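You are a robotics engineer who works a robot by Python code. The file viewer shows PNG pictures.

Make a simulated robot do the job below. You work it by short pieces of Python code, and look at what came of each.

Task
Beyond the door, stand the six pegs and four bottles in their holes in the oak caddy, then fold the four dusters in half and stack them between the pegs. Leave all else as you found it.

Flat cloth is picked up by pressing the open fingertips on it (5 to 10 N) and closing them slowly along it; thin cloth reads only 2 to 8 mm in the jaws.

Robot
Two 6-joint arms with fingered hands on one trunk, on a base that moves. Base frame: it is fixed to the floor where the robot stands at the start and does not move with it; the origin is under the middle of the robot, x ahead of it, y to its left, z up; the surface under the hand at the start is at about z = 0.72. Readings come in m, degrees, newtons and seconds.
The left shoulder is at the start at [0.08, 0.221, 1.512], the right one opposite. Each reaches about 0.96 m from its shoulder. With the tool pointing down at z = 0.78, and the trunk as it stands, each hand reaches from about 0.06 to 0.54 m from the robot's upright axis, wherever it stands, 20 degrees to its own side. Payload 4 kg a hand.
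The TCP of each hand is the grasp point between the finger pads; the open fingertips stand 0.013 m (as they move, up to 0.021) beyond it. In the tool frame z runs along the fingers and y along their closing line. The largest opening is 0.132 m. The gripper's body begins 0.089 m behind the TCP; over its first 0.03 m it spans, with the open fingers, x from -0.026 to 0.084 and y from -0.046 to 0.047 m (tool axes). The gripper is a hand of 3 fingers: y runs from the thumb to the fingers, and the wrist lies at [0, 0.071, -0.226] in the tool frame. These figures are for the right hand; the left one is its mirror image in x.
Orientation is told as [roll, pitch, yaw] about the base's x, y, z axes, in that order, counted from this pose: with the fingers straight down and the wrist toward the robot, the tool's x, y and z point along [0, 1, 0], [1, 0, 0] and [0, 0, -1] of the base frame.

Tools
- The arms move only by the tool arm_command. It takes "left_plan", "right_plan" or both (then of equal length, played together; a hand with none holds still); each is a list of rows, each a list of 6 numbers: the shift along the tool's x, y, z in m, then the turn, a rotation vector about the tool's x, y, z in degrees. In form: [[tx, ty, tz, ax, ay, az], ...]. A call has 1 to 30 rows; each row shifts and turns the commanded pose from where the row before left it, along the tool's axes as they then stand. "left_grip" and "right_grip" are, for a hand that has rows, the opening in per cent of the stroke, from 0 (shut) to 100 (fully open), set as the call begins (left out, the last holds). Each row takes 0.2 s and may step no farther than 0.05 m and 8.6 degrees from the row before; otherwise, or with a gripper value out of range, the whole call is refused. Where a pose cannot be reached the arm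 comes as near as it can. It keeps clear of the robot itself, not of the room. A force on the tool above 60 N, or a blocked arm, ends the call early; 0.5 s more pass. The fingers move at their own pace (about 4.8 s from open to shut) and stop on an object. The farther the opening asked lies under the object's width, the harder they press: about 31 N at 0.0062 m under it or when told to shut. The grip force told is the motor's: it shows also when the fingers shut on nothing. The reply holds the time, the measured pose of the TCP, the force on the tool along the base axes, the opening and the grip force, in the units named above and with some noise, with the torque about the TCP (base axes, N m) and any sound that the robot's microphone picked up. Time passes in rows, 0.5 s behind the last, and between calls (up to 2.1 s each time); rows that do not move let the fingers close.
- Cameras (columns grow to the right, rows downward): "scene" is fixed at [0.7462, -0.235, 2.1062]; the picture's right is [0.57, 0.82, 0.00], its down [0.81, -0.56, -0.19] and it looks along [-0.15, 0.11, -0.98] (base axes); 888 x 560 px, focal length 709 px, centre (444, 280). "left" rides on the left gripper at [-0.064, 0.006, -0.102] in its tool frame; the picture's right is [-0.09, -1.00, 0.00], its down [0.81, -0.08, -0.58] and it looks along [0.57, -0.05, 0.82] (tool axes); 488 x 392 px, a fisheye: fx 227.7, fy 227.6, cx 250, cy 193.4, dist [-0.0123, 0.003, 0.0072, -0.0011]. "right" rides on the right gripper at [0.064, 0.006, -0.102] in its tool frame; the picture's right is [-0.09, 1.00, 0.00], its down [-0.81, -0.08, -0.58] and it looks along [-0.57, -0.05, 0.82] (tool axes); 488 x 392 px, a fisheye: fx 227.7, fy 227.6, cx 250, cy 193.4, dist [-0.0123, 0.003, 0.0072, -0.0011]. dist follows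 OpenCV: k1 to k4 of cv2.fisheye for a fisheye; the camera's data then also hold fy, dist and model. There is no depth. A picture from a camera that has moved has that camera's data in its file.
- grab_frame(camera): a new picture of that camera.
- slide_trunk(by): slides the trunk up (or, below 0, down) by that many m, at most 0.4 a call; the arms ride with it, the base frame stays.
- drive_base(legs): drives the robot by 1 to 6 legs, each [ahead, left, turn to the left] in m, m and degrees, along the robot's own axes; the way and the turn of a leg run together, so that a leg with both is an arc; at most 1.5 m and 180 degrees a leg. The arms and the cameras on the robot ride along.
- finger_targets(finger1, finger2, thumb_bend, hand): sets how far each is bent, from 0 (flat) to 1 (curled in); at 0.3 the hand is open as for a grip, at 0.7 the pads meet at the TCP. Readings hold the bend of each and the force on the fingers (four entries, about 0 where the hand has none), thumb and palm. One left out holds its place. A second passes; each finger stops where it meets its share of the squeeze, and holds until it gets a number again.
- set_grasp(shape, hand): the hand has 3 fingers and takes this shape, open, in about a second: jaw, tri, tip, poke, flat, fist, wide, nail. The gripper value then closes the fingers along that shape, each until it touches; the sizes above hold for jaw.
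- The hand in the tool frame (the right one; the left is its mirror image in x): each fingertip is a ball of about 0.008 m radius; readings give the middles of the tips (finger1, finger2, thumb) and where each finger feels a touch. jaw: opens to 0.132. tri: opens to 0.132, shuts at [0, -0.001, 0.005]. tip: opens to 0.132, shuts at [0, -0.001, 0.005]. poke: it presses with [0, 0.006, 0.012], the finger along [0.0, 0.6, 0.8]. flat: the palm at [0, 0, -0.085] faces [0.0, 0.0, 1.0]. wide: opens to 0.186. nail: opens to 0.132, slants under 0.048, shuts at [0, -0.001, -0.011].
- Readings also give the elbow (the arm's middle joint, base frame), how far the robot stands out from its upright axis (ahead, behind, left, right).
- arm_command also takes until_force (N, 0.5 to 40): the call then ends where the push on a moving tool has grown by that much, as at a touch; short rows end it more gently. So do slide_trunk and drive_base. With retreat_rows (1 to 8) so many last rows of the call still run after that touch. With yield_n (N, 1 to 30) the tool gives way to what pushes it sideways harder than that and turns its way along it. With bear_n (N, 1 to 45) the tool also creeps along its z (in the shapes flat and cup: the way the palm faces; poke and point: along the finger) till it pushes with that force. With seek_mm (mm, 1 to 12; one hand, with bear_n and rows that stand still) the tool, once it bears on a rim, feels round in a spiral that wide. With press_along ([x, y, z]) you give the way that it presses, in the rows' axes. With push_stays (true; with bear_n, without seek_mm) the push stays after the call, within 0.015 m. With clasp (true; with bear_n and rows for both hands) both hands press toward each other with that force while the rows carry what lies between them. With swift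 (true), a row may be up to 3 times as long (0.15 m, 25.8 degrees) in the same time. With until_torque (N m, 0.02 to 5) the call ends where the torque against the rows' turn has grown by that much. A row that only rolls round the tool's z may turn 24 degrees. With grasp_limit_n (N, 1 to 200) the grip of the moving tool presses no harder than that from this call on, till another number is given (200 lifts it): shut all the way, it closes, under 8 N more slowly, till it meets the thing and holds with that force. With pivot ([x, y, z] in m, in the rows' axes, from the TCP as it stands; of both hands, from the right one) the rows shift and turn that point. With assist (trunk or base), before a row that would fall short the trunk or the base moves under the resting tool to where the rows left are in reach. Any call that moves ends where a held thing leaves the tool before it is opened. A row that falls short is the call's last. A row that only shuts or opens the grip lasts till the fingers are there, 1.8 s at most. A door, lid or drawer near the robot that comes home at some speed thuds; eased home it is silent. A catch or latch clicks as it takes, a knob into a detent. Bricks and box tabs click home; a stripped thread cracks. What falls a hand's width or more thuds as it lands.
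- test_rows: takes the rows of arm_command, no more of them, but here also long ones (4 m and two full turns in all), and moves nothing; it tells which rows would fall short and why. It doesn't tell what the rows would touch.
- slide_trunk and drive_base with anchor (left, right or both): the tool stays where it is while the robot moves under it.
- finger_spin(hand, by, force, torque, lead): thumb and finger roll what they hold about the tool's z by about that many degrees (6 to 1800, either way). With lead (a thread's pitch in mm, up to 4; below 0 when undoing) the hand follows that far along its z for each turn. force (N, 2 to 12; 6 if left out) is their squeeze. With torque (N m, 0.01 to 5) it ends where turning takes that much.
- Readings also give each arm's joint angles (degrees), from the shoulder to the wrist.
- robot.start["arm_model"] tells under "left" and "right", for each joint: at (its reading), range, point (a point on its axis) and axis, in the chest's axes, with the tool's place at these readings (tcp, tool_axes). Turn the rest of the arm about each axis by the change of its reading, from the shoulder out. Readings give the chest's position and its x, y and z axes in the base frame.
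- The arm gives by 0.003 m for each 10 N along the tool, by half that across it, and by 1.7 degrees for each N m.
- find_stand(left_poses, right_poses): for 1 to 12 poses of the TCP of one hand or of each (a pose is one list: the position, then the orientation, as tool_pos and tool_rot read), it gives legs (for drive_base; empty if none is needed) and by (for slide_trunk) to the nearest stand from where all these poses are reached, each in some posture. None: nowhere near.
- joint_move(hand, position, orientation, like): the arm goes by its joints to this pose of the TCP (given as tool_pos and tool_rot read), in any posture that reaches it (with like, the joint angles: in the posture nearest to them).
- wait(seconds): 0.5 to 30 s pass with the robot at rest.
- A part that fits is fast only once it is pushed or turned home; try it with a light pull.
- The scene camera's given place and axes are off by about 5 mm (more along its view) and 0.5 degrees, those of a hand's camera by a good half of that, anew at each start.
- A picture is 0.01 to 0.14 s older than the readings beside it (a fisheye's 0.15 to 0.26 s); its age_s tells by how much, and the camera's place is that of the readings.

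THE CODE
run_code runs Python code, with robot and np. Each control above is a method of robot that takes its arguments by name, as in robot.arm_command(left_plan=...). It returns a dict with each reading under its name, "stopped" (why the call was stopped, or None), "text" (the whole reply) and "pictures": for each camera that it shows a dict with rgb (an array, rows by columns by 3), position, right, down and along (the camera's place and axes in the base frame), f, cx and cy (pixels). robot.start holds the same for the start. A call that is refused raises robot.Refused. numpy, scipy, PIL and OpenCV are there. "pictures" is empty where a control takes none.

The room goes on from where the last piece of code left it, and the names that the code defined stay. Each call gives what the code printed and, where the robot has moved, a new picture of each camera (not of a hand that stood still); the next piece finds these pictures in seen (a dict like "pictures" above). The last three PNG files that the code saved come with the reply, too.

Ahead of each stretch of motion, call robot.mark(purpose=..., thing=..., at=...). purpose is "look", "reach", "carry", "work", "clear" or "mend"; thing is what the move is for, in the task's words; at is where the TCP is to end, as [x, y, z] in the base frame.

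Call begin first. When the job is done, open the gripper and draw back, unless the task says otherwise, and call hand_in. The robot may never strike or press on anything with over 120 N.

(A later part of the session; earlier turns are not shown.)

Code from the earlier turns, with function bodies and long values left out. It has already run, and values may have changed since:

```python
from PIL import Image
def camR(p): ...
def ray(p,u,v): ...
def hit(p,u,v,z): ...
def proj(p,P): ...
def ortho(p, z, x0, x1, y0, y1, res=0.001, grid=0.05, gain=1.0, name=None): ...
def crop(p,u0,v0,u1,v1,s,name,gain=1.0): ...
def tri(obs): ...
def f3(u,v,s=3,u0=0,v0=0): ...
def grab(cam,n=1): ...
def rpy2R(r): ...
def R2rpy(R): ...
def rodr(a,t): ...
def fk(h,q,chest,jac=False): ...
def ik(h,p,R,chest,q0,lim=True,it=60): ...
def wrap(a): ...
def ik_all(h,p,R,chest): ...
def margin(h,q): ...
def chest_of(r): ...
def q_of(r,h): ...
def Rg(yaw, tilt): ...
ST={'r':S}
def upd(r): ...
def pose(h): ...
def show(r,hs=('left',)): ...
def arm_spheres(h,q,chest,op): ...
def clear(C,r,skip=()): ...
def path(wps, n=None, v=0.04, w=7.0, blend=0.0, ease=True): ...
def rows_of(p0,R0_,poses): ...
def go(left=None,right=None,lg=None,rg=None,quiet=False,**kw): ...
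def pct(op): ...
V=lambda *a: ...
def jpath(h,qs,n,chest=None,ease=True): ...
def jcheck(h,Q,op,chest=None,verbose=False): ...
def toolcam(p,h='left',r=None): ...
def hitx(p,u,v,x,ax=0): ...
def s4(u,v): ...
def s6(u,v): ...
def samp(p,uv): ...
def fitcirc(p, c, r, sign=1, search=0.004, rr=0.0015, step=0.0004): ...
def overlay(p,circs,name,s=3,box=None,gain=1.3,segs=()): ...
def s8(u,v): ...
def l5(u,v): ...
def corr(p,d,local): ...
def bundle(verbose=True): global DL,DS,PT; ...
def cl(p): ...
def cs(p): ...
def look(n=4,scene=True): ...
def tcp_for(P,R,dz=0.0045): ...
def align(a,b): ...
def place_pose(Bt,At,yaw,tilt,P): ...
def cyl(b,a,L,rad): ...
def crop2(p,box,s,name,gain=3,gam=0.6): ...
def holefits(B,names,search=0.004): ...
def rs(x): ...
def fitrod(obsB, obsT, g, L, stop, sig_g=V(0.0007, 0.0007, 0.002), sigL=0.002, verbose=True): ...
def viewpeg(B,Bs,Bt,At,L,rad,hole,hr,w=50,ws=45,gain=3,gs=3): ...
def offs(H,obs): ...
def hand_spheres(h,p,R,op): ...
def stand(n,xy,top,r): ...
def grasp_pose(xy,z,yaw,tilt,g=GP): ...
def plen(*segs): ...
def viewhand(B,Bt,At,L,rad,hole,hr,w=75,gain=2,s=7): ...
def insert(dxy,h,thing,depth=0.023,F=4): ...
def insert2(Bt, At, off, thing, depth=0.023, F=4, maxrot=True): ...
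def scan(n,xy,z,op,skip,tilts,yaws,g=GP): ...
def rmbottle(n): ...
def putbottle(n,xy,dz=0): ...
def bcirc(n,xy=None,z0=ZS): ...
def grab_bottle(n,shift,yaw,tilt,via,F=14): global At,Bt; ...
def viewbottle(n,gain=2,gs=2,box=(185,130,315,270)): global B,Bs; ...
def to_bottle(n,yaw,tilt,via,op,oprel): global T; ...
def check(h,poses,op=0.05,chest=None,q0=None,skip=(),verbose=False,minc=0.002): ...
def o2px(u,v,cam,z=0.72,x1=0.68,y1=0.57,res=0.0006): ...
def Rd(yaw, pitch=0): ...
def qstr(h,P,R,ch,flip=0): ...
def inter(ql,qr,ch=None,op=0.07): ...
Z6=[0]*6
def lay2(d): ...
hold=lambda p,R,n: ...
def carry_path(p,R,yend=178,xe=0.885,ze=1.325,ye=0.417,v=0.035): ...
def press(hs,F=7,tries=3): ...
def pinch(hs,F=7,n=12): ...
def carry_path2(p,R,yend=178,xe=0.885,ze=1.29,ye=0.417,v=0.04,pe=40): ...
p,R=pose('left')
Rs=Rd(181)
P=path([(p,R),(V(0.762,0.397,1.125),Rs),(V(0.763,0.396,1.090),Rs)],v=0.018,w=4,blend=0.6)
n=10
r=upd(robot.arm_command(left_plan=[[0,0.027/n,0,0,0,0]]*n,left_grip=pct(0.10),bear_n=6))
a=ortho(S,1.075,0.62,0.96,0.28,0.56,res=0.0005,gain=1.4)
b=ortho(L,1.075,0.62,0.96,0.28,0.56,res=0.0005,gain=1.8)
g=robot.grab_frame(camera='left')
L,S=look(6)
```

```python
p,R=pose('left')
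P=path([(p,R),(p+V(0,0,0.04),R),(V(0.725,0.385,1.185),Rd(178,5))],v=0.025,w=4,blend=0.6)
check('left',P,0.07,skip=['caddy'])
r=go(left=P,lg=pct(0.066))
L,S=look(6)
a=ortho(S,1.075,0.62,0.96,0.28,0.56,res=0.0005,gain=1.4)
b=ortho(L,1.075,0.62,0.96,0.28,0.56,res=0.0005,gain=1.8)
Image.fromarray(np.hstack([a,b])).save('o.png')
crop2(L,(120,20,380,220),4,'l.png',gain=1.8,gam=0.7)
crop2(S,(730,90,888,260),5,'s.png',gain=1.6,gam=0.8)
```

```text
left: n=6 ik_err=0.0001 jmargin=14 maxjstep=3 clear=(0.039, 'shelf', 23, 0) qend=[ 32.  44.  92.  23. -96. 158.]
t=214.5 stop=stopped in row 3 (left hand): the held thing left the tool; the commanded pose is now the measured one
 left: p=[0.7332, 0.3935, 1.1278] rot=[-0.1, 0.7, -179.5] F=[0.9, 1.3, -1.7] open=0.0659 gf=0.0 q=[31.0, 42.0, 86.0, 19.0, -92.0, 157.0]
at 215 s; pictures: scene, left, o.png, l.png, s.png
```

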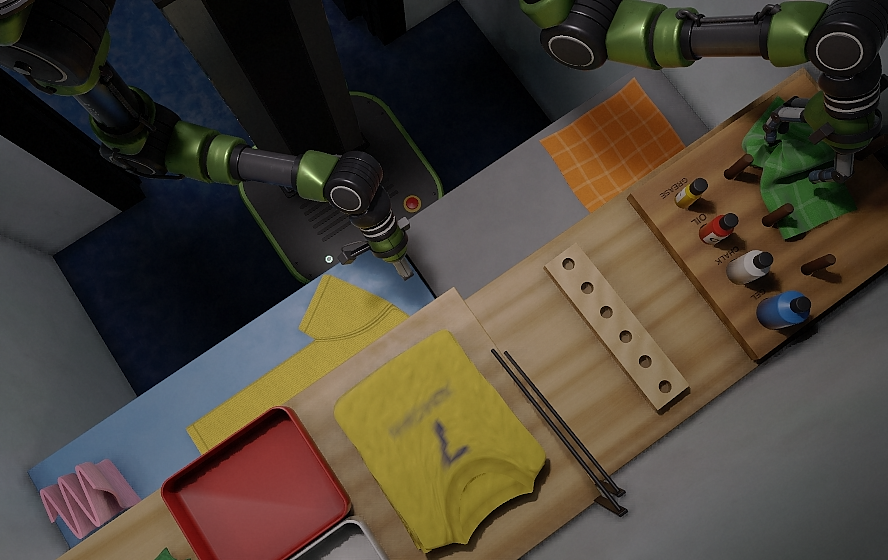

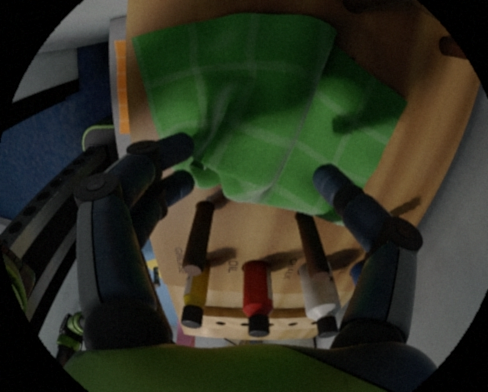

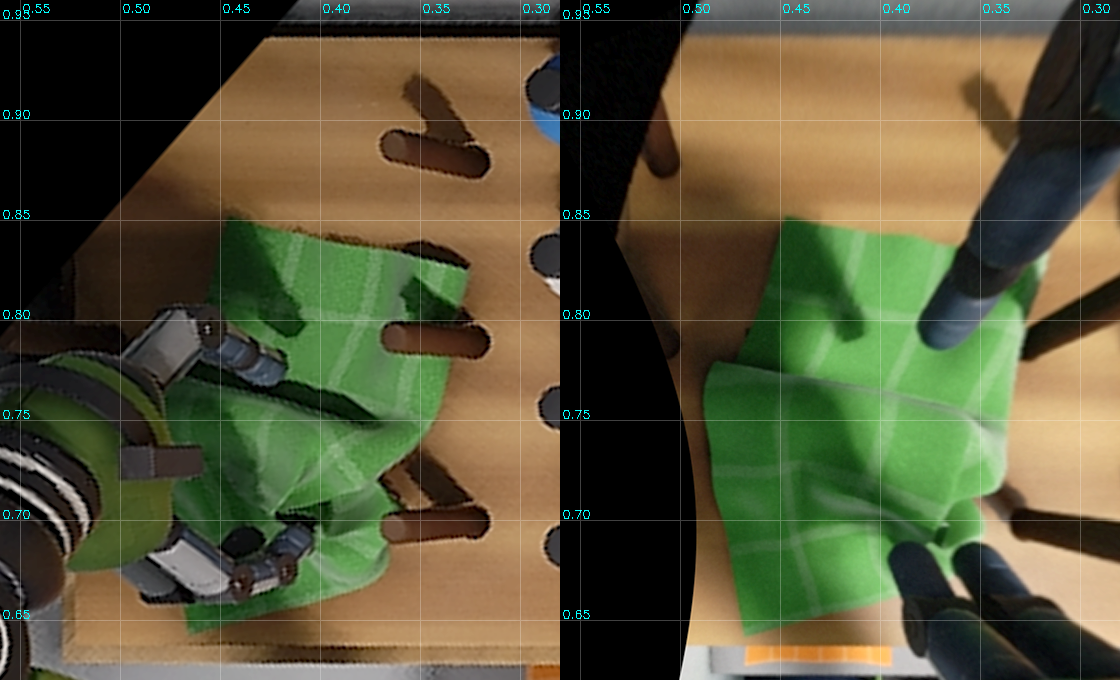

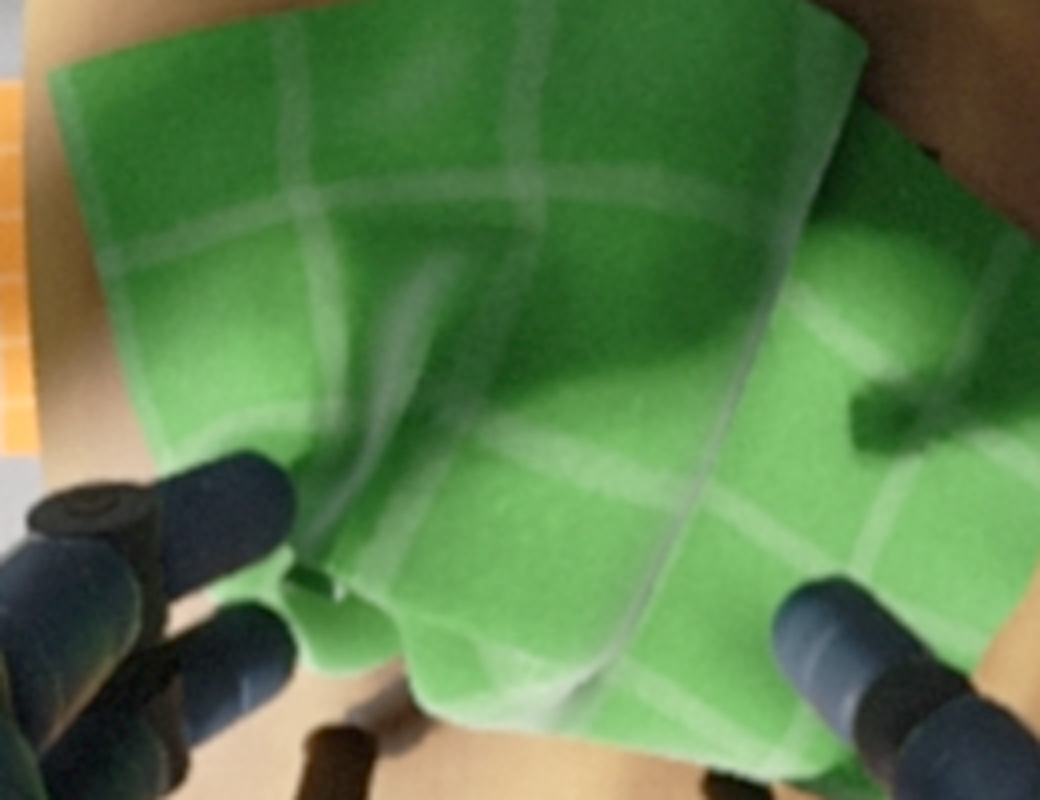

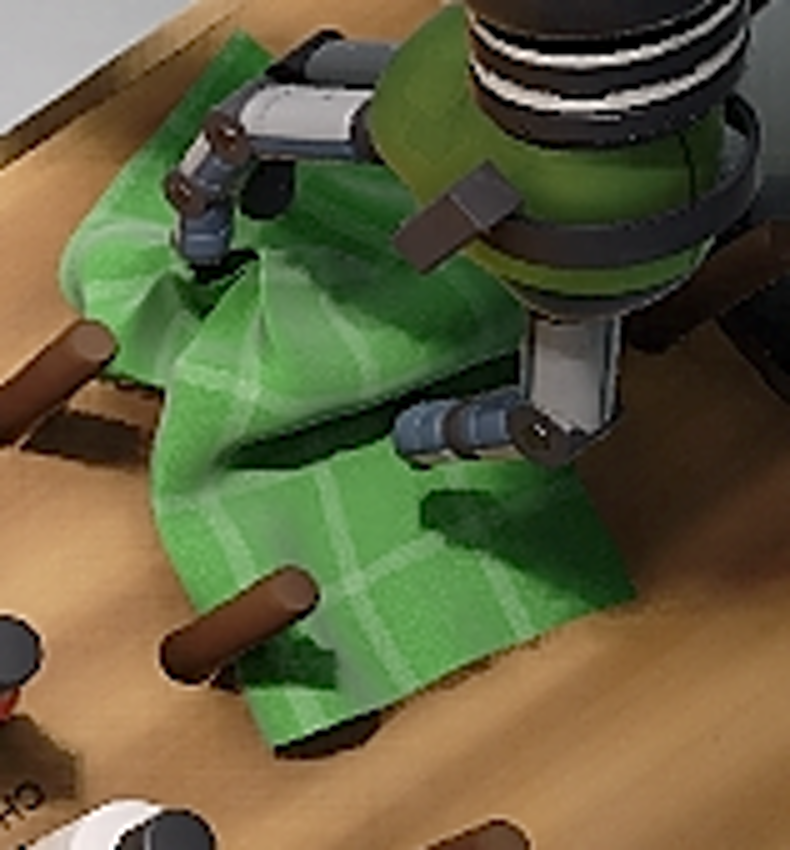

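```python
import datetime; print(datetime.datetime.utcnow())
robot.mark(purpose='mend',thing='hump in the green duster',at=[0.883,0.418,1.086])
p,R=pose('left')
Rs=Rd(176)
P=path([(p,R),(V(0.77,0.393,1.14),Rd(178)),(V(0.812,0.393,1.128),Rs),(V(0.815,0.393,1.089),Rs)],n=9,blend=0.6)
check('left',P+path([P[-1],(V(0.883,0.418,1.086),Rd(180))],n=4),0.03,skip=['caddy'])
r=go(left=P,lg=pct(0.014))
r=press(['left'],5)
p,R=pose('left')
P=path([(p,R),(V(0.883,0.418,p[2]),Rd(180))],n=8)
r=go(left=P,bear_n=5)
L,S=look(6)
a=ortho(S,1.075,0.62,0.96,0.28,0.56,res=0.0005,gain=1.4)
b=ortho(L,1.075,0.62,0.96,0.28,0.56,res=0.0005,gain=1.8)
Image.fromarray(np.hstack([a,b])).save('o.png')
crop2(L,(0,0,488,392),2,'l.png',gain=1.8,gam=0.7)
crop2(S,(730,100,888,290),5,'s.png',gain=1.6,gam=0.8)
```

```text
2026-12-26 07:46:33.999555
left: n=13 ik_err=0.0090 jmargin=15 maxjstep=20 clear=(0.01, 'wallF', 19, 12) qend=[ 26.  73.  17.  20. -55. 148.]
Traceback (most recent call last):
  File "code93", line 7, in <module>
    check('left',P+path([P[-1],(V(0.883,0.418,1.086),Rd(180))],n=4),0.03,skip=['caddy'])
    ~~~~~^^^^^^^^^^^^^^^^^^^^^^^^^^^^^^^^^^^^^^^^^^^^^^^^^^^^^^^^^^^^^^^^^^^^^^^^^^^^^^^
  File "code60", line 12, in check
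    if minc is not None: assert worst[0]>=minc and me<0.002, 'path check failed'
                                ^^^^^^^^^^^^^^^^^^^^^^^^^^^
AssertionError: path check failed
at 215 s; pictures: none, as the robot has not moved
```

```python
p,R=pose('left')
Rs=Rd(177,22); Re=Rd(180,22)
off=Rs@V(0,0.015,0.005); print(off)
c0=V(0.815,0.393,1.0835)-off; c1=V(0.883,0.418,1.081)-Re@V(0,0.015,0.005); print(c0,c1)
P=path([(p,R),(V(0.775,0.393,1.14),Rd(178,10)),(V(c0[0]-0.004,0.393,1.128),Rs),(c0,Rs)],n=9,blend=0.6)
check('left',P+path([P[-1],(c1,Re)],n=4),0.016,skip=['caddy'],verbose=True)
```

```text
[-0.01201823  0.00062985 -0.01025502]
[0.82701823 0.39237015 1.09375502] [0.89503472 0.418      1.09125502]
0 [0.741 0.393 1.13 ] [ 31.  43.  85.  20. -90. 156.] 0.0 0.041 ('hR0', 5)
1 [0.756 0.393 1.134] [ 31.  43.  85.  22. -87. 156.] 0.0 0.046 ('hR0', 5)
2 [0.771 0.393 1.137] [ 31.  43.  84.  24. -83. 155.] 0.0 0.05 ('hR1', 7)
3 [0.785 0.393 1.137] [ 31.  43.  83.  26. -79. 154.] 0.0 0.044 ('hR1', 7)
4 [0.799 0.393 1.134] [ 31.  42.  82.  28. -75. 152.] 0.0 0.041 ('hR1', 7)
5 [0.812 0.393 1.13 ] [ 31.  42.  81.  30. -71. 151.] 0.0 0.041 ('hR1', 5)
6 [0.821 0.393 1.12 ] [ 31.  41.  79.  31. -67. 149.] 0.0 0.04 ('hR1', 5)
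7 [0.826 0.393 1.104] [ 30.  40.  78.  32. -64. 147.] 0.0 0.04 ('hR1', 4)
8 [0.827 0.392 1.094] [ 30.  40.  77.  33. -63. 147.] 0.0 0.032 ('shelf', 7)
9 [0.838 0.397 1.093] [ 30.  42.  73.  33. -61. 146.] 0.0 0.032 ('shelf', 7)
10 [0.861 0.405 1.093] [ 30.  46.  66.  32. -58. 146.] 0.0 0.031 ('shelf', 7)
11 [0.884 0.414 1.092] [ 29.  50.  57.  32. -53. 144.] 0.0 0.027 ('wallF', 19)
12 [0.895 0.418 1.091] [ 29.  52.  53.  33. -51. 144.] 0.0 0.016 ('wallF', 19)
left: n=13 ik_err=0.0000 jmargin=16 maxjstep=8 clear=(0.016, 'wallF', 19, 12) qend=[ 29.  52.  53.  33. -51. 144.]
at 215 s; pictures: none, as the robot has not moved
```

```python
robot.mark(purpose='mend',thing='hump in the green duster',at=[0.895,0.418,1.091])
r=go(left=P,lg=pct(0.014))
def pressv(h,F,tries=3):
    for k in range(tries):
        R=pose(h)[1]
        r=upd(robot.arm_command(bear_n=F,press_along=(R.T@V(0,0,-1)).tolist(),**{h+'_plan':[Z6]*(4 if k==0 else 3)})); f=r[h+'_force'][2]; print('press',r[h+'_force'],r[h+'_tool_pos'])
        if f>F-1.5: return r
    raise RuntimeError('no push')
r=pressv('left',5)
p,R=pose('left')
P=path([(p,R),(V(0.893,0.418,p[2]),Re)],n=8)
r=go(left=P,bear_n=5,press_along=(R.T@V(0,0,-1)).tolist())
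L,S=look(6)
a=ortho(S,1.075,0.62,0.96,0.28,0.56,res=0.0005,gain=1.4)
b=ortho(L,1.075,0.62,0.96,0.28,0.56,res=0.0005,gain=1.8)
Image.fromarray(np.hstack([a,b])).save('o.png')
crop2(L,(0,0,488,392),2,'l.png',gain=1.8,gam=0.7)
crop2(S,(730,100,888,290),5,'s.png',gain=1.6,gam=0.8)
```

```text
t=216.9 stop=None
 left: p=[0.8273, 0.3923, 1.0935] rot=[0.0, 21.9, 177.2] F=[1.5, 2.3, 0.0] open=0.0152 gf=0.0 q=[31.0, 40.0, 77.0, 33.0, -64.0, 147.0]
press [0.7, 1.6, 3.6] [0.826, 0.3923, 1.0893]
t=220.6 stop=None
 left: p=[0.8933, 0.4179, 1.0905] rot=[-0.1, 21.9, 179.8] F=[0.1, 1.5, 5.2] open=0.0148 gf=0.0 q=[29.0, 52.0, 54.0, 33.0, -52.0, 143.0]
at 221 s; pictures: scene, left, o.png, l.png, s.png
```

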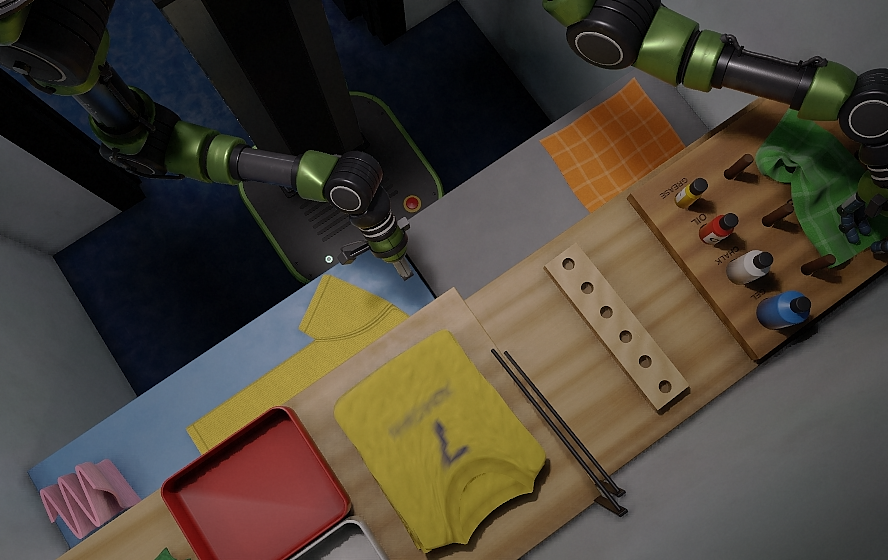

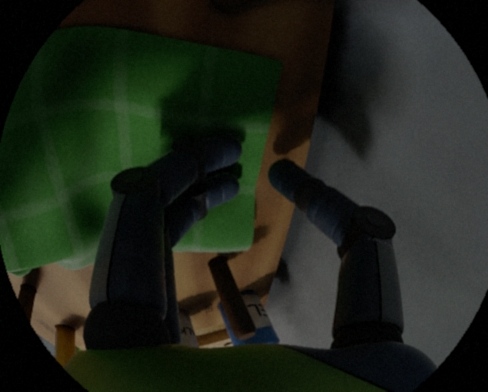

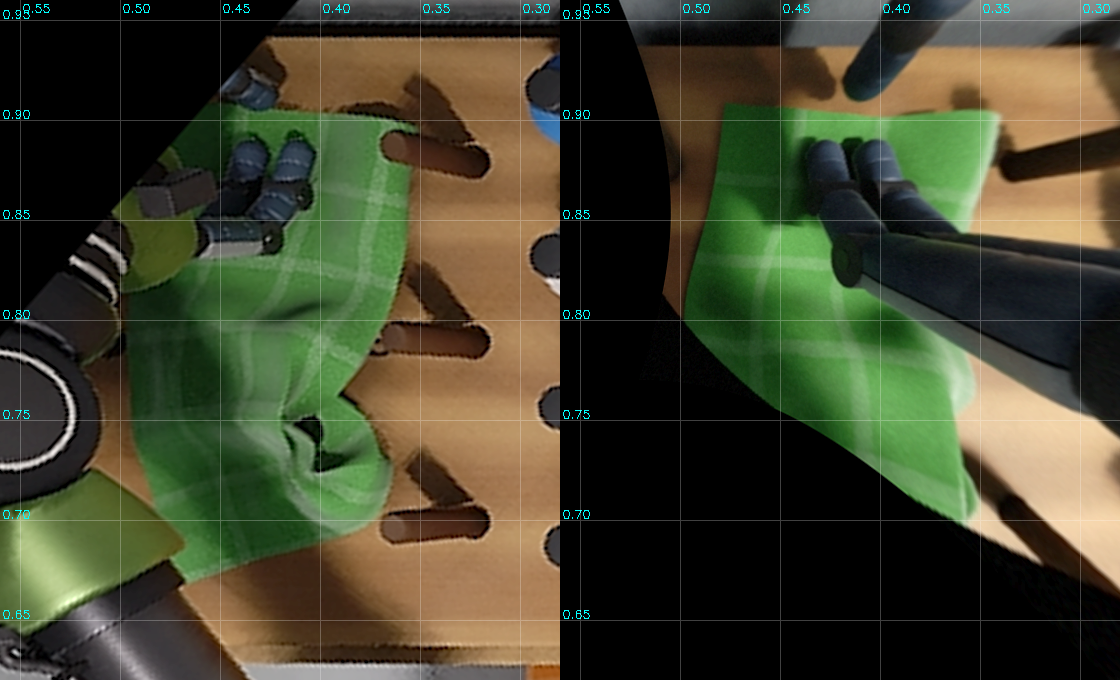

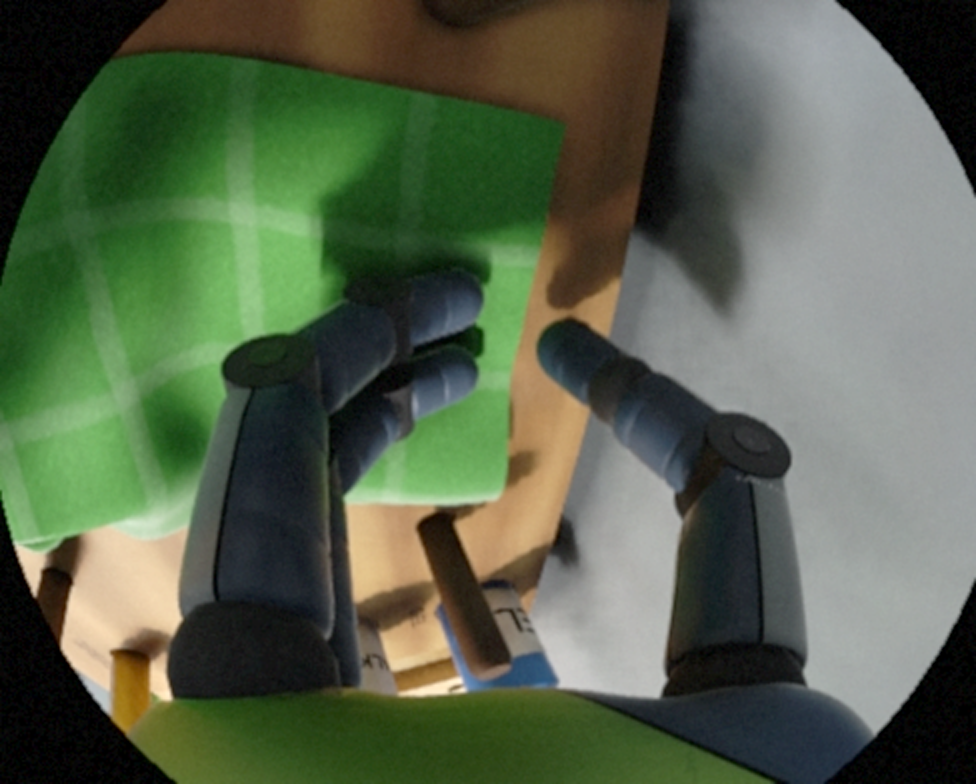

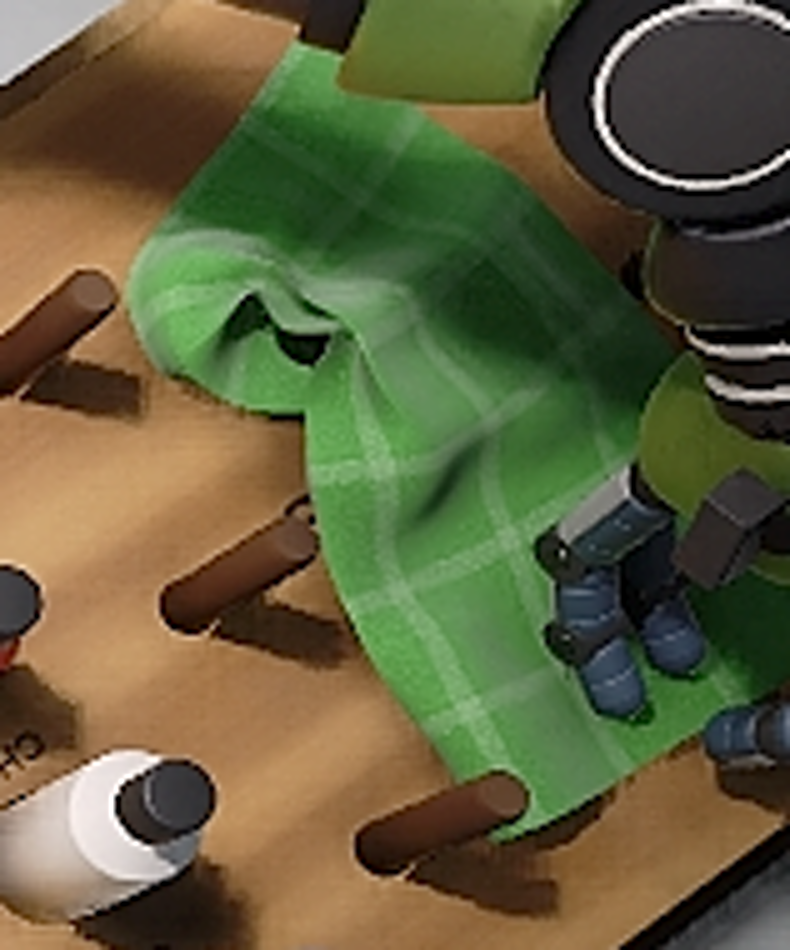

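```python
p,R=pose('left')
wp=[(p,R),(V(0.878,0.417,1.15),Rd(179,24)),(V(0.76,0.41,1.215),Rd(176,30)),(V(0.56,0.36,1.19),Rd(172,36)),(V(0.505,0.22,1.0),Rd(167,28)),(V(0.53,0.11,0.85),Rd(163,22)),(V(0.62,0.075,0.80),Rd(162,22))]
P=path(wp,v=0.042,w=7,blend=1.2)
qs=check('left',P,0.016,verbose=True,minc=None)
qr=q_of(ST['r'],'right')
print([inter(q,qr) for q in qs[-6:]])
```

```text
0 [0.888 0.418 1.11 ] [ 29.  52.  57.  32. -54. 145.] 0.0 0.021 ('caddy', 7)
1 [0.869 0.416 1.143] [ 30.  49.  66.  33. -60. 147.] 0.0001 0.044 ('wallF', 19)
2 [0.841 0.415 1.169] [ 32.  46.  76.  34. -65. 149.] 0.0 0.052 ('wallL', 30)
3 [0.806 0.413 1.19 ] [ 34.  43.  86.  36. -70. 150.] 0.0 0.054 ('wallL', 30)
4 [0.77  0.409 1.204] [ 36.  39.  95.  39. -75. 151.] 0.0 0.056 ('wallL', 30)
5 [0.732 0.402 1.209] [ 39.  35. 103.  41. -78. 152.] 0.0 0.062 ('wallL', 30)
6 [0.692 0.393 1.207] [ 42.  30. 111.  45. -80. 152.] 0.0 0.069 ('hR0', 7)
7 [0.653 0.383 1.202] [ 45.  26. 118.  48. -83. 152.] 0.0 0.077 ('hR0', 7)
8 [0.614 0.373 1.197] [ 48.  21. 124.  52. -85. 152.] 0.0 0.088 ('wallL', 30)
9 [0.58  0.361 1.187] [ 51.  16. 129.  56. -86. 151.] 0.0 0.1 ('wallL', 30)
10 [0.557 0.343 1.167] [ 53.  11. 133.  58. -86. 148.] 0.0 0.112 ('caddy', 23)
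11 [0.545 0.321 1.137] [ 52.   5. 135.  57. -85. 145.] 0.0 0.096 ('caddy', 23)
12 [0.535 0.297 1.105] [ 50.  -2. 136.  56. -83. 141.] 0.0 0.086 ('caddy', 23)
13 [0.526 0.274 1.073] [ 48.  -7. 136.  55. -80. 137.] 0.0 0.081 ('shelf', 23)
14 [0.517 0.25  1.041] [ 45. -13. 136.  54. -76. 133.] 0.0 0.083 ('shelf', 22)
15 [0.511 0.226 1.008] [ 42. -18. 135.  53. -72. 130.] 0.0 0.085 ('shelf', 20)
16 [0.51  0.202 0.976] [ 37. -21. 132.  51. -66. 128.] 0.0 0.081 ('shelf', 19)
17 [0.514 0.178 0.943] [ 31. -23. 129.  49. -60. 127.] 0.0 0.076 ('shelf', 19)
18 [0.52  0.154 0.911] [ 25. -24. 124.  47. -53. 127.] 0.0 0.076 ('shelf', 19)
19 [0.527 0.131 0.878] [ 19. -24. 119.  44. -47. 129.] 0.0 0.088 ('shelf', 19)
20 [0.543 0.111 0.851] [ 13. -22. 114.  42. -41. 131.] 0.0 0.088 ('shelf', 25)
21 [0.569 0.095 0.828] [  9. -18. 107.  40. -37. 134.] 0.0 0.073 ('shelf', 25)
22 [0.603 0.082 0.809] [  5. -12.  99.  39. -33. 135.] 0.0 0.062 ('shelf', 25)
23 [0.62  0.075 0.8  ] [  4. -10.  95.  38. -32. 135.] 0.0 0.062 ('shelf', 25)
left: n=24 ik_err=0.0001 jmargin=11 maxjstep=10 clear=(0.021, 'caddy', 7, 0) qend=[  4. -10.  95.  38. -32. 135.]
Traceback (most recent call last):
  File "code96", line 7, in <module>
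    print([inter(q,qr) for q in qs[-6:]])
           ~~~~~^^^^^^
  File "code65", line 6, in inter
    C,r=arm_spheres('left',a,ch,op); D,s=arm_spheres('right',b,ch,op)
        ~~~~~~~~~~~^^^^^^^^^^^^^^^^
  File "code7", line 32, in arm_spheres
    p,R,pts=fk(h,q,chest); C,r=hand_spheres(h,p,R,op); C=list(C); r=list(r)
            ~~^^^^^^^^^^^
  File "code5", line 22, in fk
    Ri=rodr(m['ax'][i],np.radians(q[i]-m['at'][i]))
                                  ~^^^
IndexError: invalid index to scalar variable.
at 221 s; pictures: none, as the robot has not moved
```

```python
wp=[(p,R),(V(0.878,0.417,1.15),Rd(179,24)),(V(0.76,0.41,1.215),Rd(178,28)),(V(0.56,0.36,1.19),Rd(177,30)),(V(0.505,0.22,1.0),Rd(176,22)),(V(0.535,0.11,0.85),Rd(175,18)),(V(0.64,0.072,0.80),Rd(175,20))]
P=path(wp,v=0.042,w=7,blend=1.2)
qs=check('left',P,0.016)
print(inter(qs,[qr]*len(qs)))
robot.mark(purpose='reach',thing='pink duster (near edge, to draw it out from under the shelf)',at=[0.715,0.07,0.72])
r=go(left=P)
L,S=look(6)
a=ortho(S,1.075,0.62,0.96,0.28,0.56,res=0.0005,gain=1.4,name='o.png')
b=ortho(L,0.702,0.55,0.96,-0.12,0.30,res=0.0005,gain=1.8,name='o2.png')
crop2(S,(730,100,888,290),5,'s.png',gain=1.6,gam=0.8)
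```

```text
left: n=24 ik_err=0.0152 jmargin=0 maxjstep=10 clear=(0.021, 'caddy', 7, 0) qend=[ -3.  -7.  94.   4. -27. 172.]
Traceback (most recent call last):
  File "code97", line 4, in <module>
    qs=check('left',P,0.016)
  File "code60", line 12, in check
    if minc is not None: assert worst[0]>=minc and me<0.002, 'path check failed'
                                ^^^^^^^^^^^^^^^^^^^^^^^^^^^
AssertionError: path check failed
at 221 s; pictures: none, as the robot has not moved
```

```python
wp=[(p,R),(V(0.878,0.417,1.15),Rd(179,24)),(V(0.76,0.41,1.215),Rd(177,28)),(V(0.56,0.36,1.19),Rd(174,32)),(V(0.505,0.22,1.0),Rd(171,22)),(V(0.535,0.11,0.85),Rd(168,16)),(V(0.64,0.072,0.80),Rd(167,15))]
P=path(wp,v=0.042,w=7,blend=1.2)
qs=check('left',P,0.016)
D=path([P[-1],(V(0.715,0.07,0.75),Rd(167,15)),(V(0.716,0.07,0.718),Rd(167,15)),(V(0.44,0.07,0.718),Rd(167,15))],v=0.03)
qd=check('left',D,0.016,q0=qs[-1],skip=['table'],verbose=True)
print(inter(qs+qd,[qr]*len(qs+qd)))
robot.mark(purpose='reach',thing='pink duster (near edge, to draw it out from under the shelf)',at=[0.715,0.07,0.72])
r=go(left=P)
L,S=look(6)
a=ortho(S,1.075,0.62,0.96,0.28,0.56,res=0.0005,gain=1.4,name='o.png')
b=ortho(L,0.702,0.55,0.96,-0.12,0.30,res=0.0005,gain=1.8,name='o2.png')
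crop2(S,(730,100,888,290),5,'s.png',gain=1.6,gam=0.8)
```

```text
left: n=24 ik_err=0.0001 jmargin=9 maxjstep=10 clear=(0.021, 'caddy', 7, 0) qend=[  0.  -4.  93.  18. -36. 158.]
0 [0.652 0.072 0.792] [  0.  -2.  89.  19. -35. 157.] 0.0 0.036 ('shelf', 32)
1 [0.675 0.071 0.776] [ -0.   2.  82.  20. -32. 155.] 0.0 0.028 ('shelf', 34)
2 [0.699 0.07  0.761] [ -0.   7.  74.  22. -28. 153.] 0.0 0.018 ('shelf', 34)
3 [0.715 0.07  0.741] [ -0.  10.  66.  26. -24. 149.] 0.0001 0.025 ('shelf', 34)
4 [0.71  0.07  0.718] [ -0.  11.  61.  31. -20. 143.] 0.0001 0.048 ('shelf', 34)
5 [0.682 0.07  0.718] [ -0.   6.  67.  29. -21. 145.] 0.0 0.062 ('shelf', 34)
6 [0.653 0.07  0.718] [ -0.   1.  73.  28. -22. 146.] 0.0 0.08 ('shelf', 34)
7 [0.625 0.07  0.718] [ -0.  -3.  78.  27. -23. 147.] 0.0 0.102 ('shelf', 34)
8 [0.596 0.07  0.718] [ -0.  -7.  82.  27. -23. 147.] 0.0 0.125 ('shelf', 34)
9 [0.568 0.07  0.718] [ -0. -12.  86.  28. -22. 147.] 0.0 0.146 ('shelf', 32)
10 [0.54  0.07  0.718] [ -0. -16.  89.  28. -22. 146.] 0.0 0.163 ('shelf', 25)
11 [0.511 0.07  0.718] [ -0. -20.  93.  29. -21. 145.] 0.0 0.179 ('shelf', 25)
12 [0.483 0.07  0.718] [ -1. -24.  95.  31. -20. 143.] 0.0 0.198 ('shelf', 25)
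13 [0.454 0.07  0.718] [ -1. -28.  97.  33. -18. 141.] 0.0001 0.219 ('shelf', 25)
14 [0.44  0.07  0.718] [ -1. -30.  98.  35. -17. 140.] 0.0 0.229 ('shelf', 25)
left: n=15 ik_err=0.0001 jmargin=15 maxjstep=8 clear=(0.018, 'shelf', 34, 2) qend=[ -1. -30.  98.  35. -17. 140.]
between arms 0.14
0.139910023218906
t=226.7 stop=None
 left: p=[0.6416, 0.0716, 0.7965] rot=[0.1, 15.1, 167.1] F=[1.8, 1.1, -0.4] open=0.0152 gf=0.1 q=[0.0, -4.0, 92.0, 19.0, -35.0, 157.0]
at 227 s; pictures: scene, left, o.png, o2.png, s.png
```

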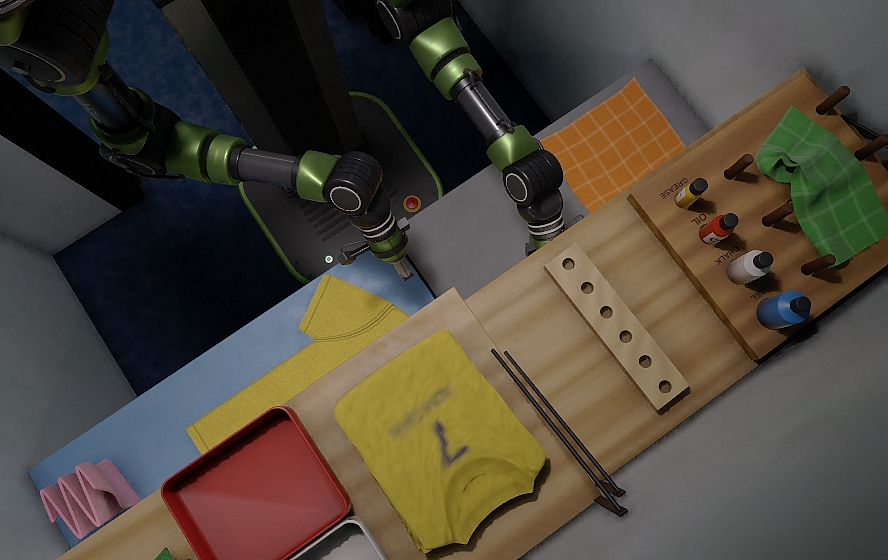

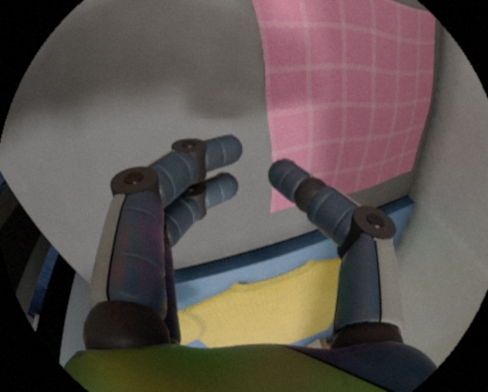

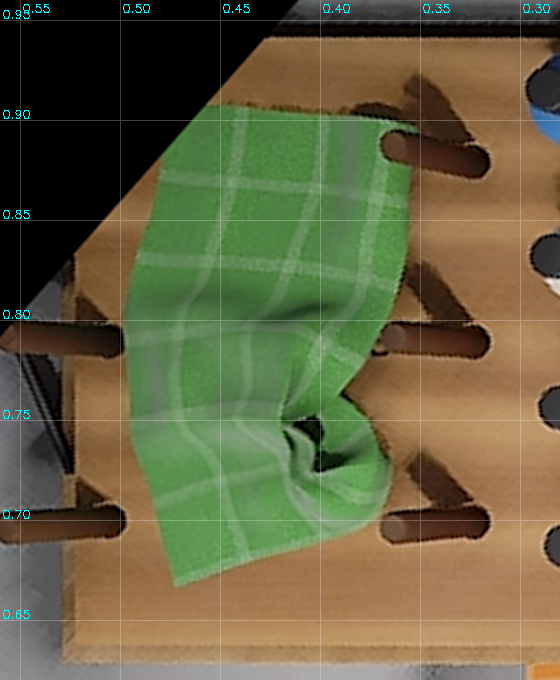

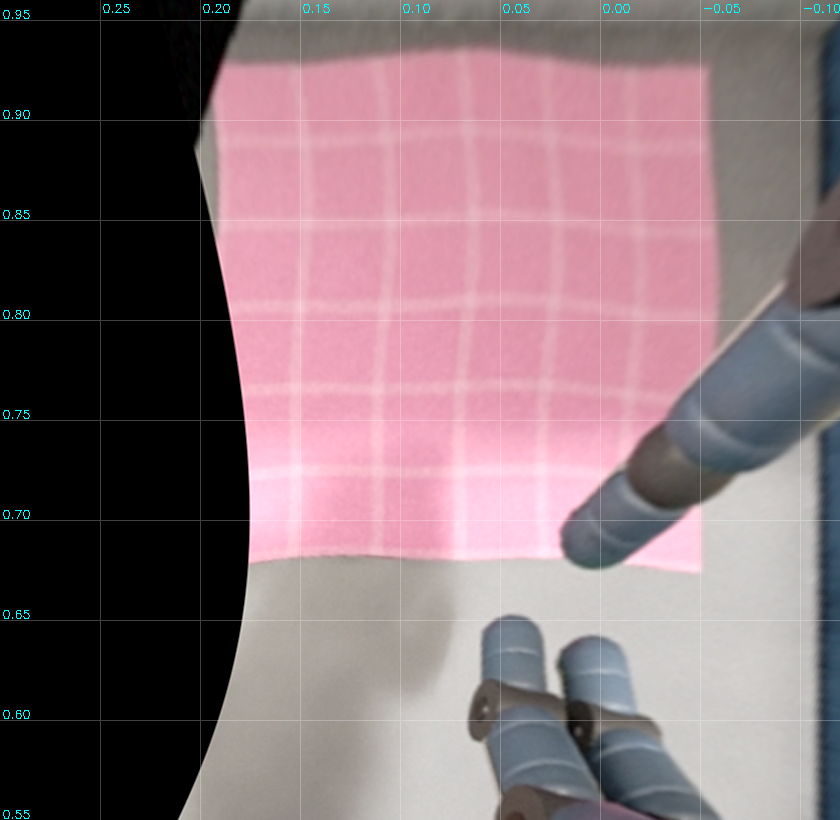

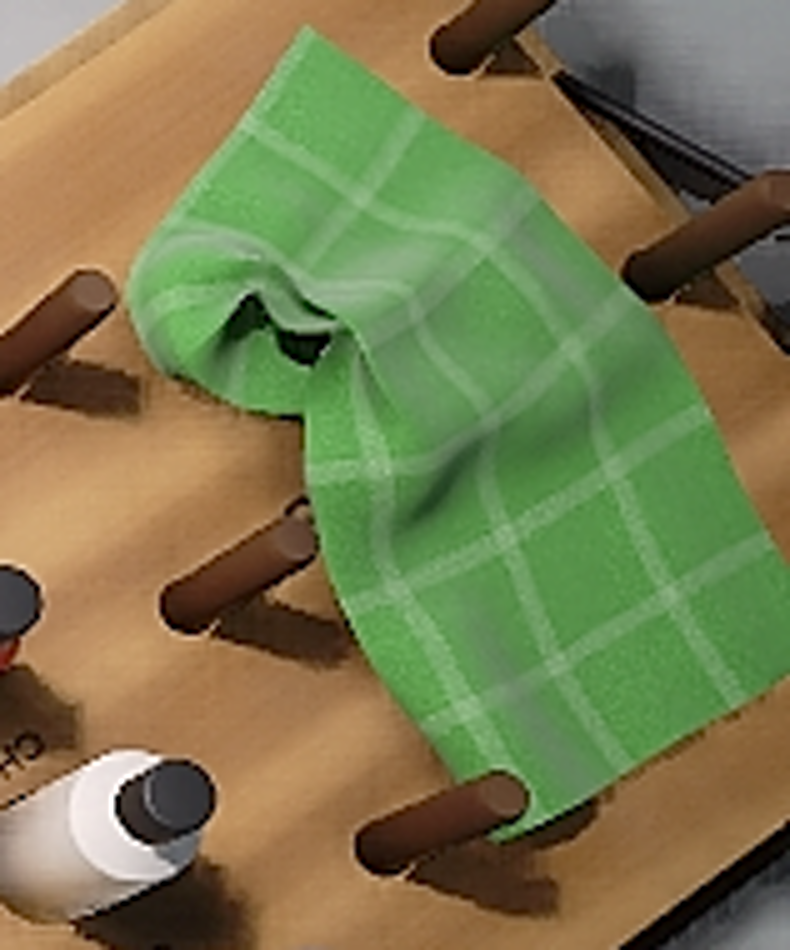

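```python
p,R=pose('left')
Rs=Rd(167,15); off=Rs@V(0,0.0155,0.005); print(off)
c0=V(0.704,0.071,0.7125)-off
P=path([(p,R),(V(0.69,c0[1],0.752),Rs),(V(c0[0]-0.002,c0[1],0.737),Rs),(c0,Rs)],v=0.028,blend=0.5)
check('left',P,0.016,skip=['table'])
r=go(left=P)
r=pressv('left',6)
robot.mark(purpose='work',thing='pink duster (slide out from under the shelf)',at=[c0[0]-0.277,c0[1],0.718])
p,R=pose('left')
P=path([(p,R),(V(c0[0]-0.277,c0[1],p[2]),Rs)],v=0.022)
check('left',P,0.016,skip=['table'])
r=go(left=P,bear_n=6,press_along=(R.T@V(0,0,-1)).tolist())
L,S=look(6)
a=ortho(S,0.702,0.35,0.70,-0.12,0.30,res=0.0007,gain=1.4)
b=ortho(L,0.702,0.35,0.70,-0.12,0.30,res=0.0007,gain=1.6)
Image.fromarray(np.hstack([a,b])).save('o.png')
```

```text
[-0.0133272   0.00307683 -0.00884132]
left: n=5 ik_err=0.0001 jmargin=15 maxjstep=9 clear=(0.029, 'shelf', 34, 2) qend=[ -0.  12.  60.  31. -20. 144.]
t=228.3 stop=None
 left: p=[0.7177, 0.0687, 0.7214] rot=[0.0, 15.1, 167.1] F=[1.2, 1.4, -0.4] open=0.0152 gf=0.0 q=[-0.0, 12.0, 61.0, 31.0, -20.0, 144.0]
press [-3.0, 0.5, 6.8] [0.7171, 0.0682, 0.7178]
left: n=14 ik_err=0.0001 jmargin=24 maxjstep=5 clear=(0.05, 'shelf', 34, 0) qend=[ -1. -29.  98.  33. -17. 141.]
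t=233.0 stop=None
 left: p=[0.4447, 0.0692, 0.7175] rot=[-0.3, 15.5, 166.7] F=[6.3, 0.5, 8.4] open=0.0144 gf=0.0 q=[-1.0, -29.0, 98.0, 37.0, -17.0, 137.0]
at 233 s; pictures: scene, left, o.png
```

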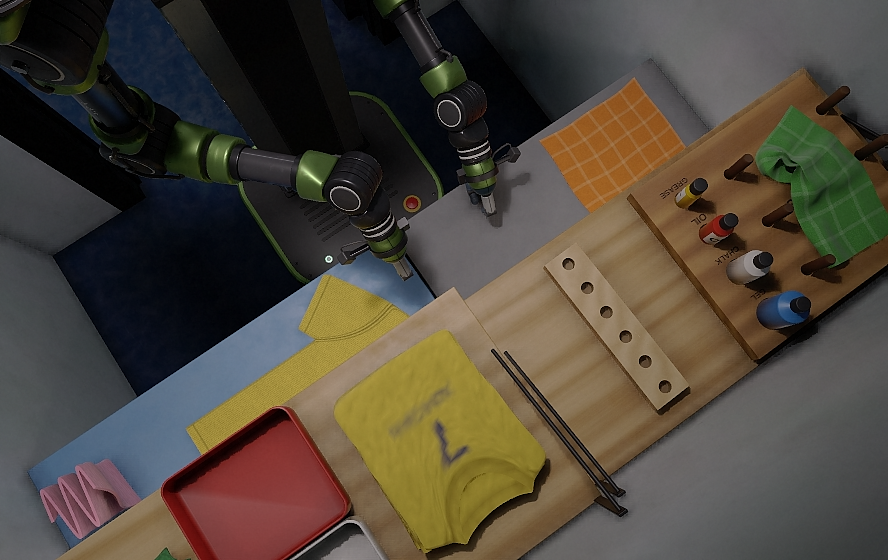

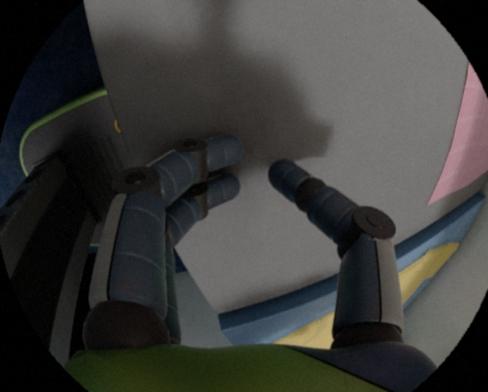

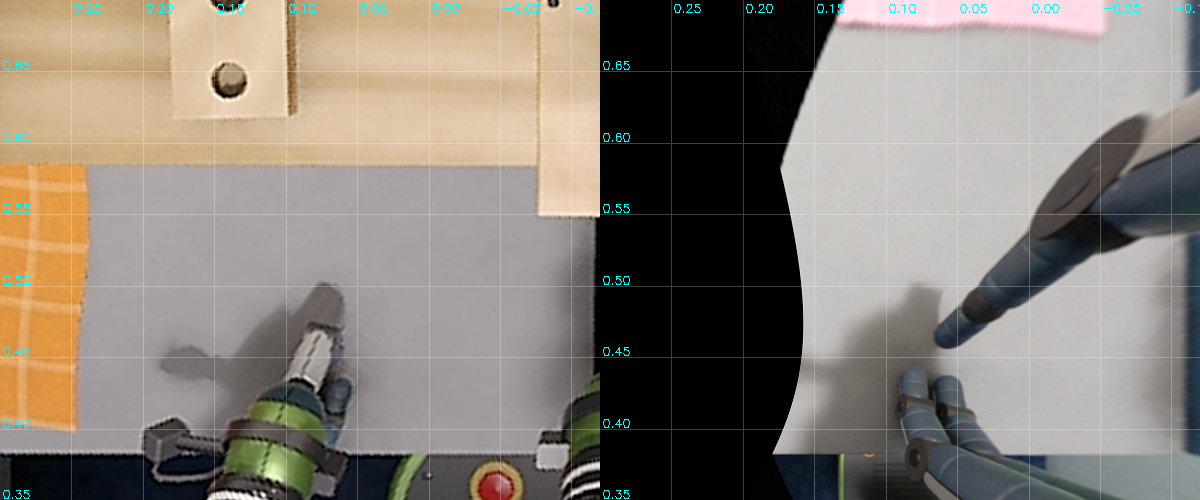

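```python
p,R=pose('left')
for yaw,xx in [(168,0.715),(172,0.715),(176,0.715),(172,0.725)]:
    Rs=Rd(yaw,0)
    wp=[(p,R),(p+V(0.02,0,0.025),R),(V(0.62,0.071,0.742),Rd(yaw,4)),(V(xx-0.004,0.071,0.732),Rs),(V(xx,0.071,0.7175),Rs)]
    P=path(wp,v=0.036,blend=0.5)
    qs=check('left',P,0.045,skip=['table'],minc=None,verbose=(yaw==172 and xx==0.715))
```

```text
left: n=10 ik_err=0.0001 jmargin=8 maxjstep=10 clear=(0.004, 'shelf', 34, 7) qend=[ -2.  21.  51.  12. -33. 162.]
0 [0.455 0.069 0.73 ] [ -1. -29. 100.  31. -19. 143.] 0.0 0.211 ('shelf', 25)
1 [0.482 0.069 0.742] [ -1. -25. 101.  23. -24. 152.] 0.0001 0.18 ('shelf', 25)
2 [0.514 0.07  0.742] [ -2. -19.  98.  16. -28. 160.] 0.0001 0.153 ('shelf', 25)
3 [0.547 0.07  0.742] [ -2. -14.  94.  12. -32. 165.] 0.0 0.13 ('shelf', 32)
4 [0.58  0.071 0.742] [ -2.  -8.  89.   9. -35. 168.] 0.0 0.098 ('shelf', 34)
5 [0.612 0.071 0.742] [ -2.  -1.  83.   6. -38. 171.] 0.0 0.059 ('shelf', 34)
6 [0.645 0.071 0.739] [ -2.   5.  76.   6. -39. 171.] 0.0 0.026 ('shelf', 34)
7 [0.677 0.071 0.736] [ -2.  11.  68.   6. -38. 171.] 0.0 0.004 ('shelf', 34)
8 [0.707 0.071 0.729] [ -2.  18.  57.   6. -36. 171.] 0.0001 0.005 ('shelf', 34)
9 [0.715 0.071 0.718] [ -2.  21.  51.   7. -32. 170.] 0.0 0.014 ('shelf', 54)
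left: n=10 ik_err=0.0001 jmargin=1 maxjstep=10 clear=(0.004, 'shelf', 34, 7) qend=[ -2.  21.  51.   7. -32. 170.]
left: n=10 ik_err=0.0328 jmargin=0 maxjstep=11 clear=(0.004, 'shelf', 34, 7) qend=[ -3.  21.  51.   1. -32. 172.]
left: n=10 ik_err=0.0001 jmargin=1 maxjstep=11 clear=(0.001, 'shelf', 34, 7) qend=[ -2.  23.  48.   7. -31. 170.]
at 233 s; pictures: none, as the robot has not moved
```

```python
ch=chest_of(ST['r']); print(ch)
print({h:[j['range'] for j in robot.start['arm_model'][h]['joints']] if 'joints' in robot.start['arm_model'][h] else robot.start['arm_model'][h] for h in ['left']})
```

```text
(array([ 0.0855, -0.1209,  1.4215]), array([[ 1.0e+00,  3.7e-03,  7.0e-04],
       [-3.7e-03,  1.0e+00,  0.0e+00],
       [-7.0e-04,  0.0e+00,  1.0e+00]]))
{'left': {'at': [37.44, -5.4, 0.0, 113.32, -28.96, -111.1, -40.17], 'range': [[-107.0, 107.0], [-66.0, 124.0], [0.0, 0.0], [2.0, 147.0], [-164.0, 164.0], [-115.0, 115.0], [-172.0, 172.0]], 'point': [[0.0762, 0.2224, 0.1037], [0.0765, 0.2223, 0.0001], [0.0683, 0.2158, -0.1119], [0.0793, 0.2235, -0.3768], [0.1713, 0.2939, -0.3791], [0.3468, 0.4285, -0.3073], [0.3226, 0.4496, -0.3695]], 'axis': [[-0.0023, 0.001, 1.0], [0.6079, -0.794, 0.0022], [0.0, 0.0, 0.0], [0.6079, -0.794, 0.0022], [-0.7548, -0.5788, -0.3088], [0.6513, -0.6047, -0.4585], [0.3452, -0.3021, 0.8886]], 'slides': [False, False, False, False, False, False, False], 'tcp': [0.3566, 0.5101, -0.5289], 'tool_axes': [[-0.0617, 0.9374, 0.3426], [0.9393, -0.0616, 0.3376], [0.3376, 0.3427, -0.8767]]}}
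at 233 s; pictures: none, as the robot has not moved
```

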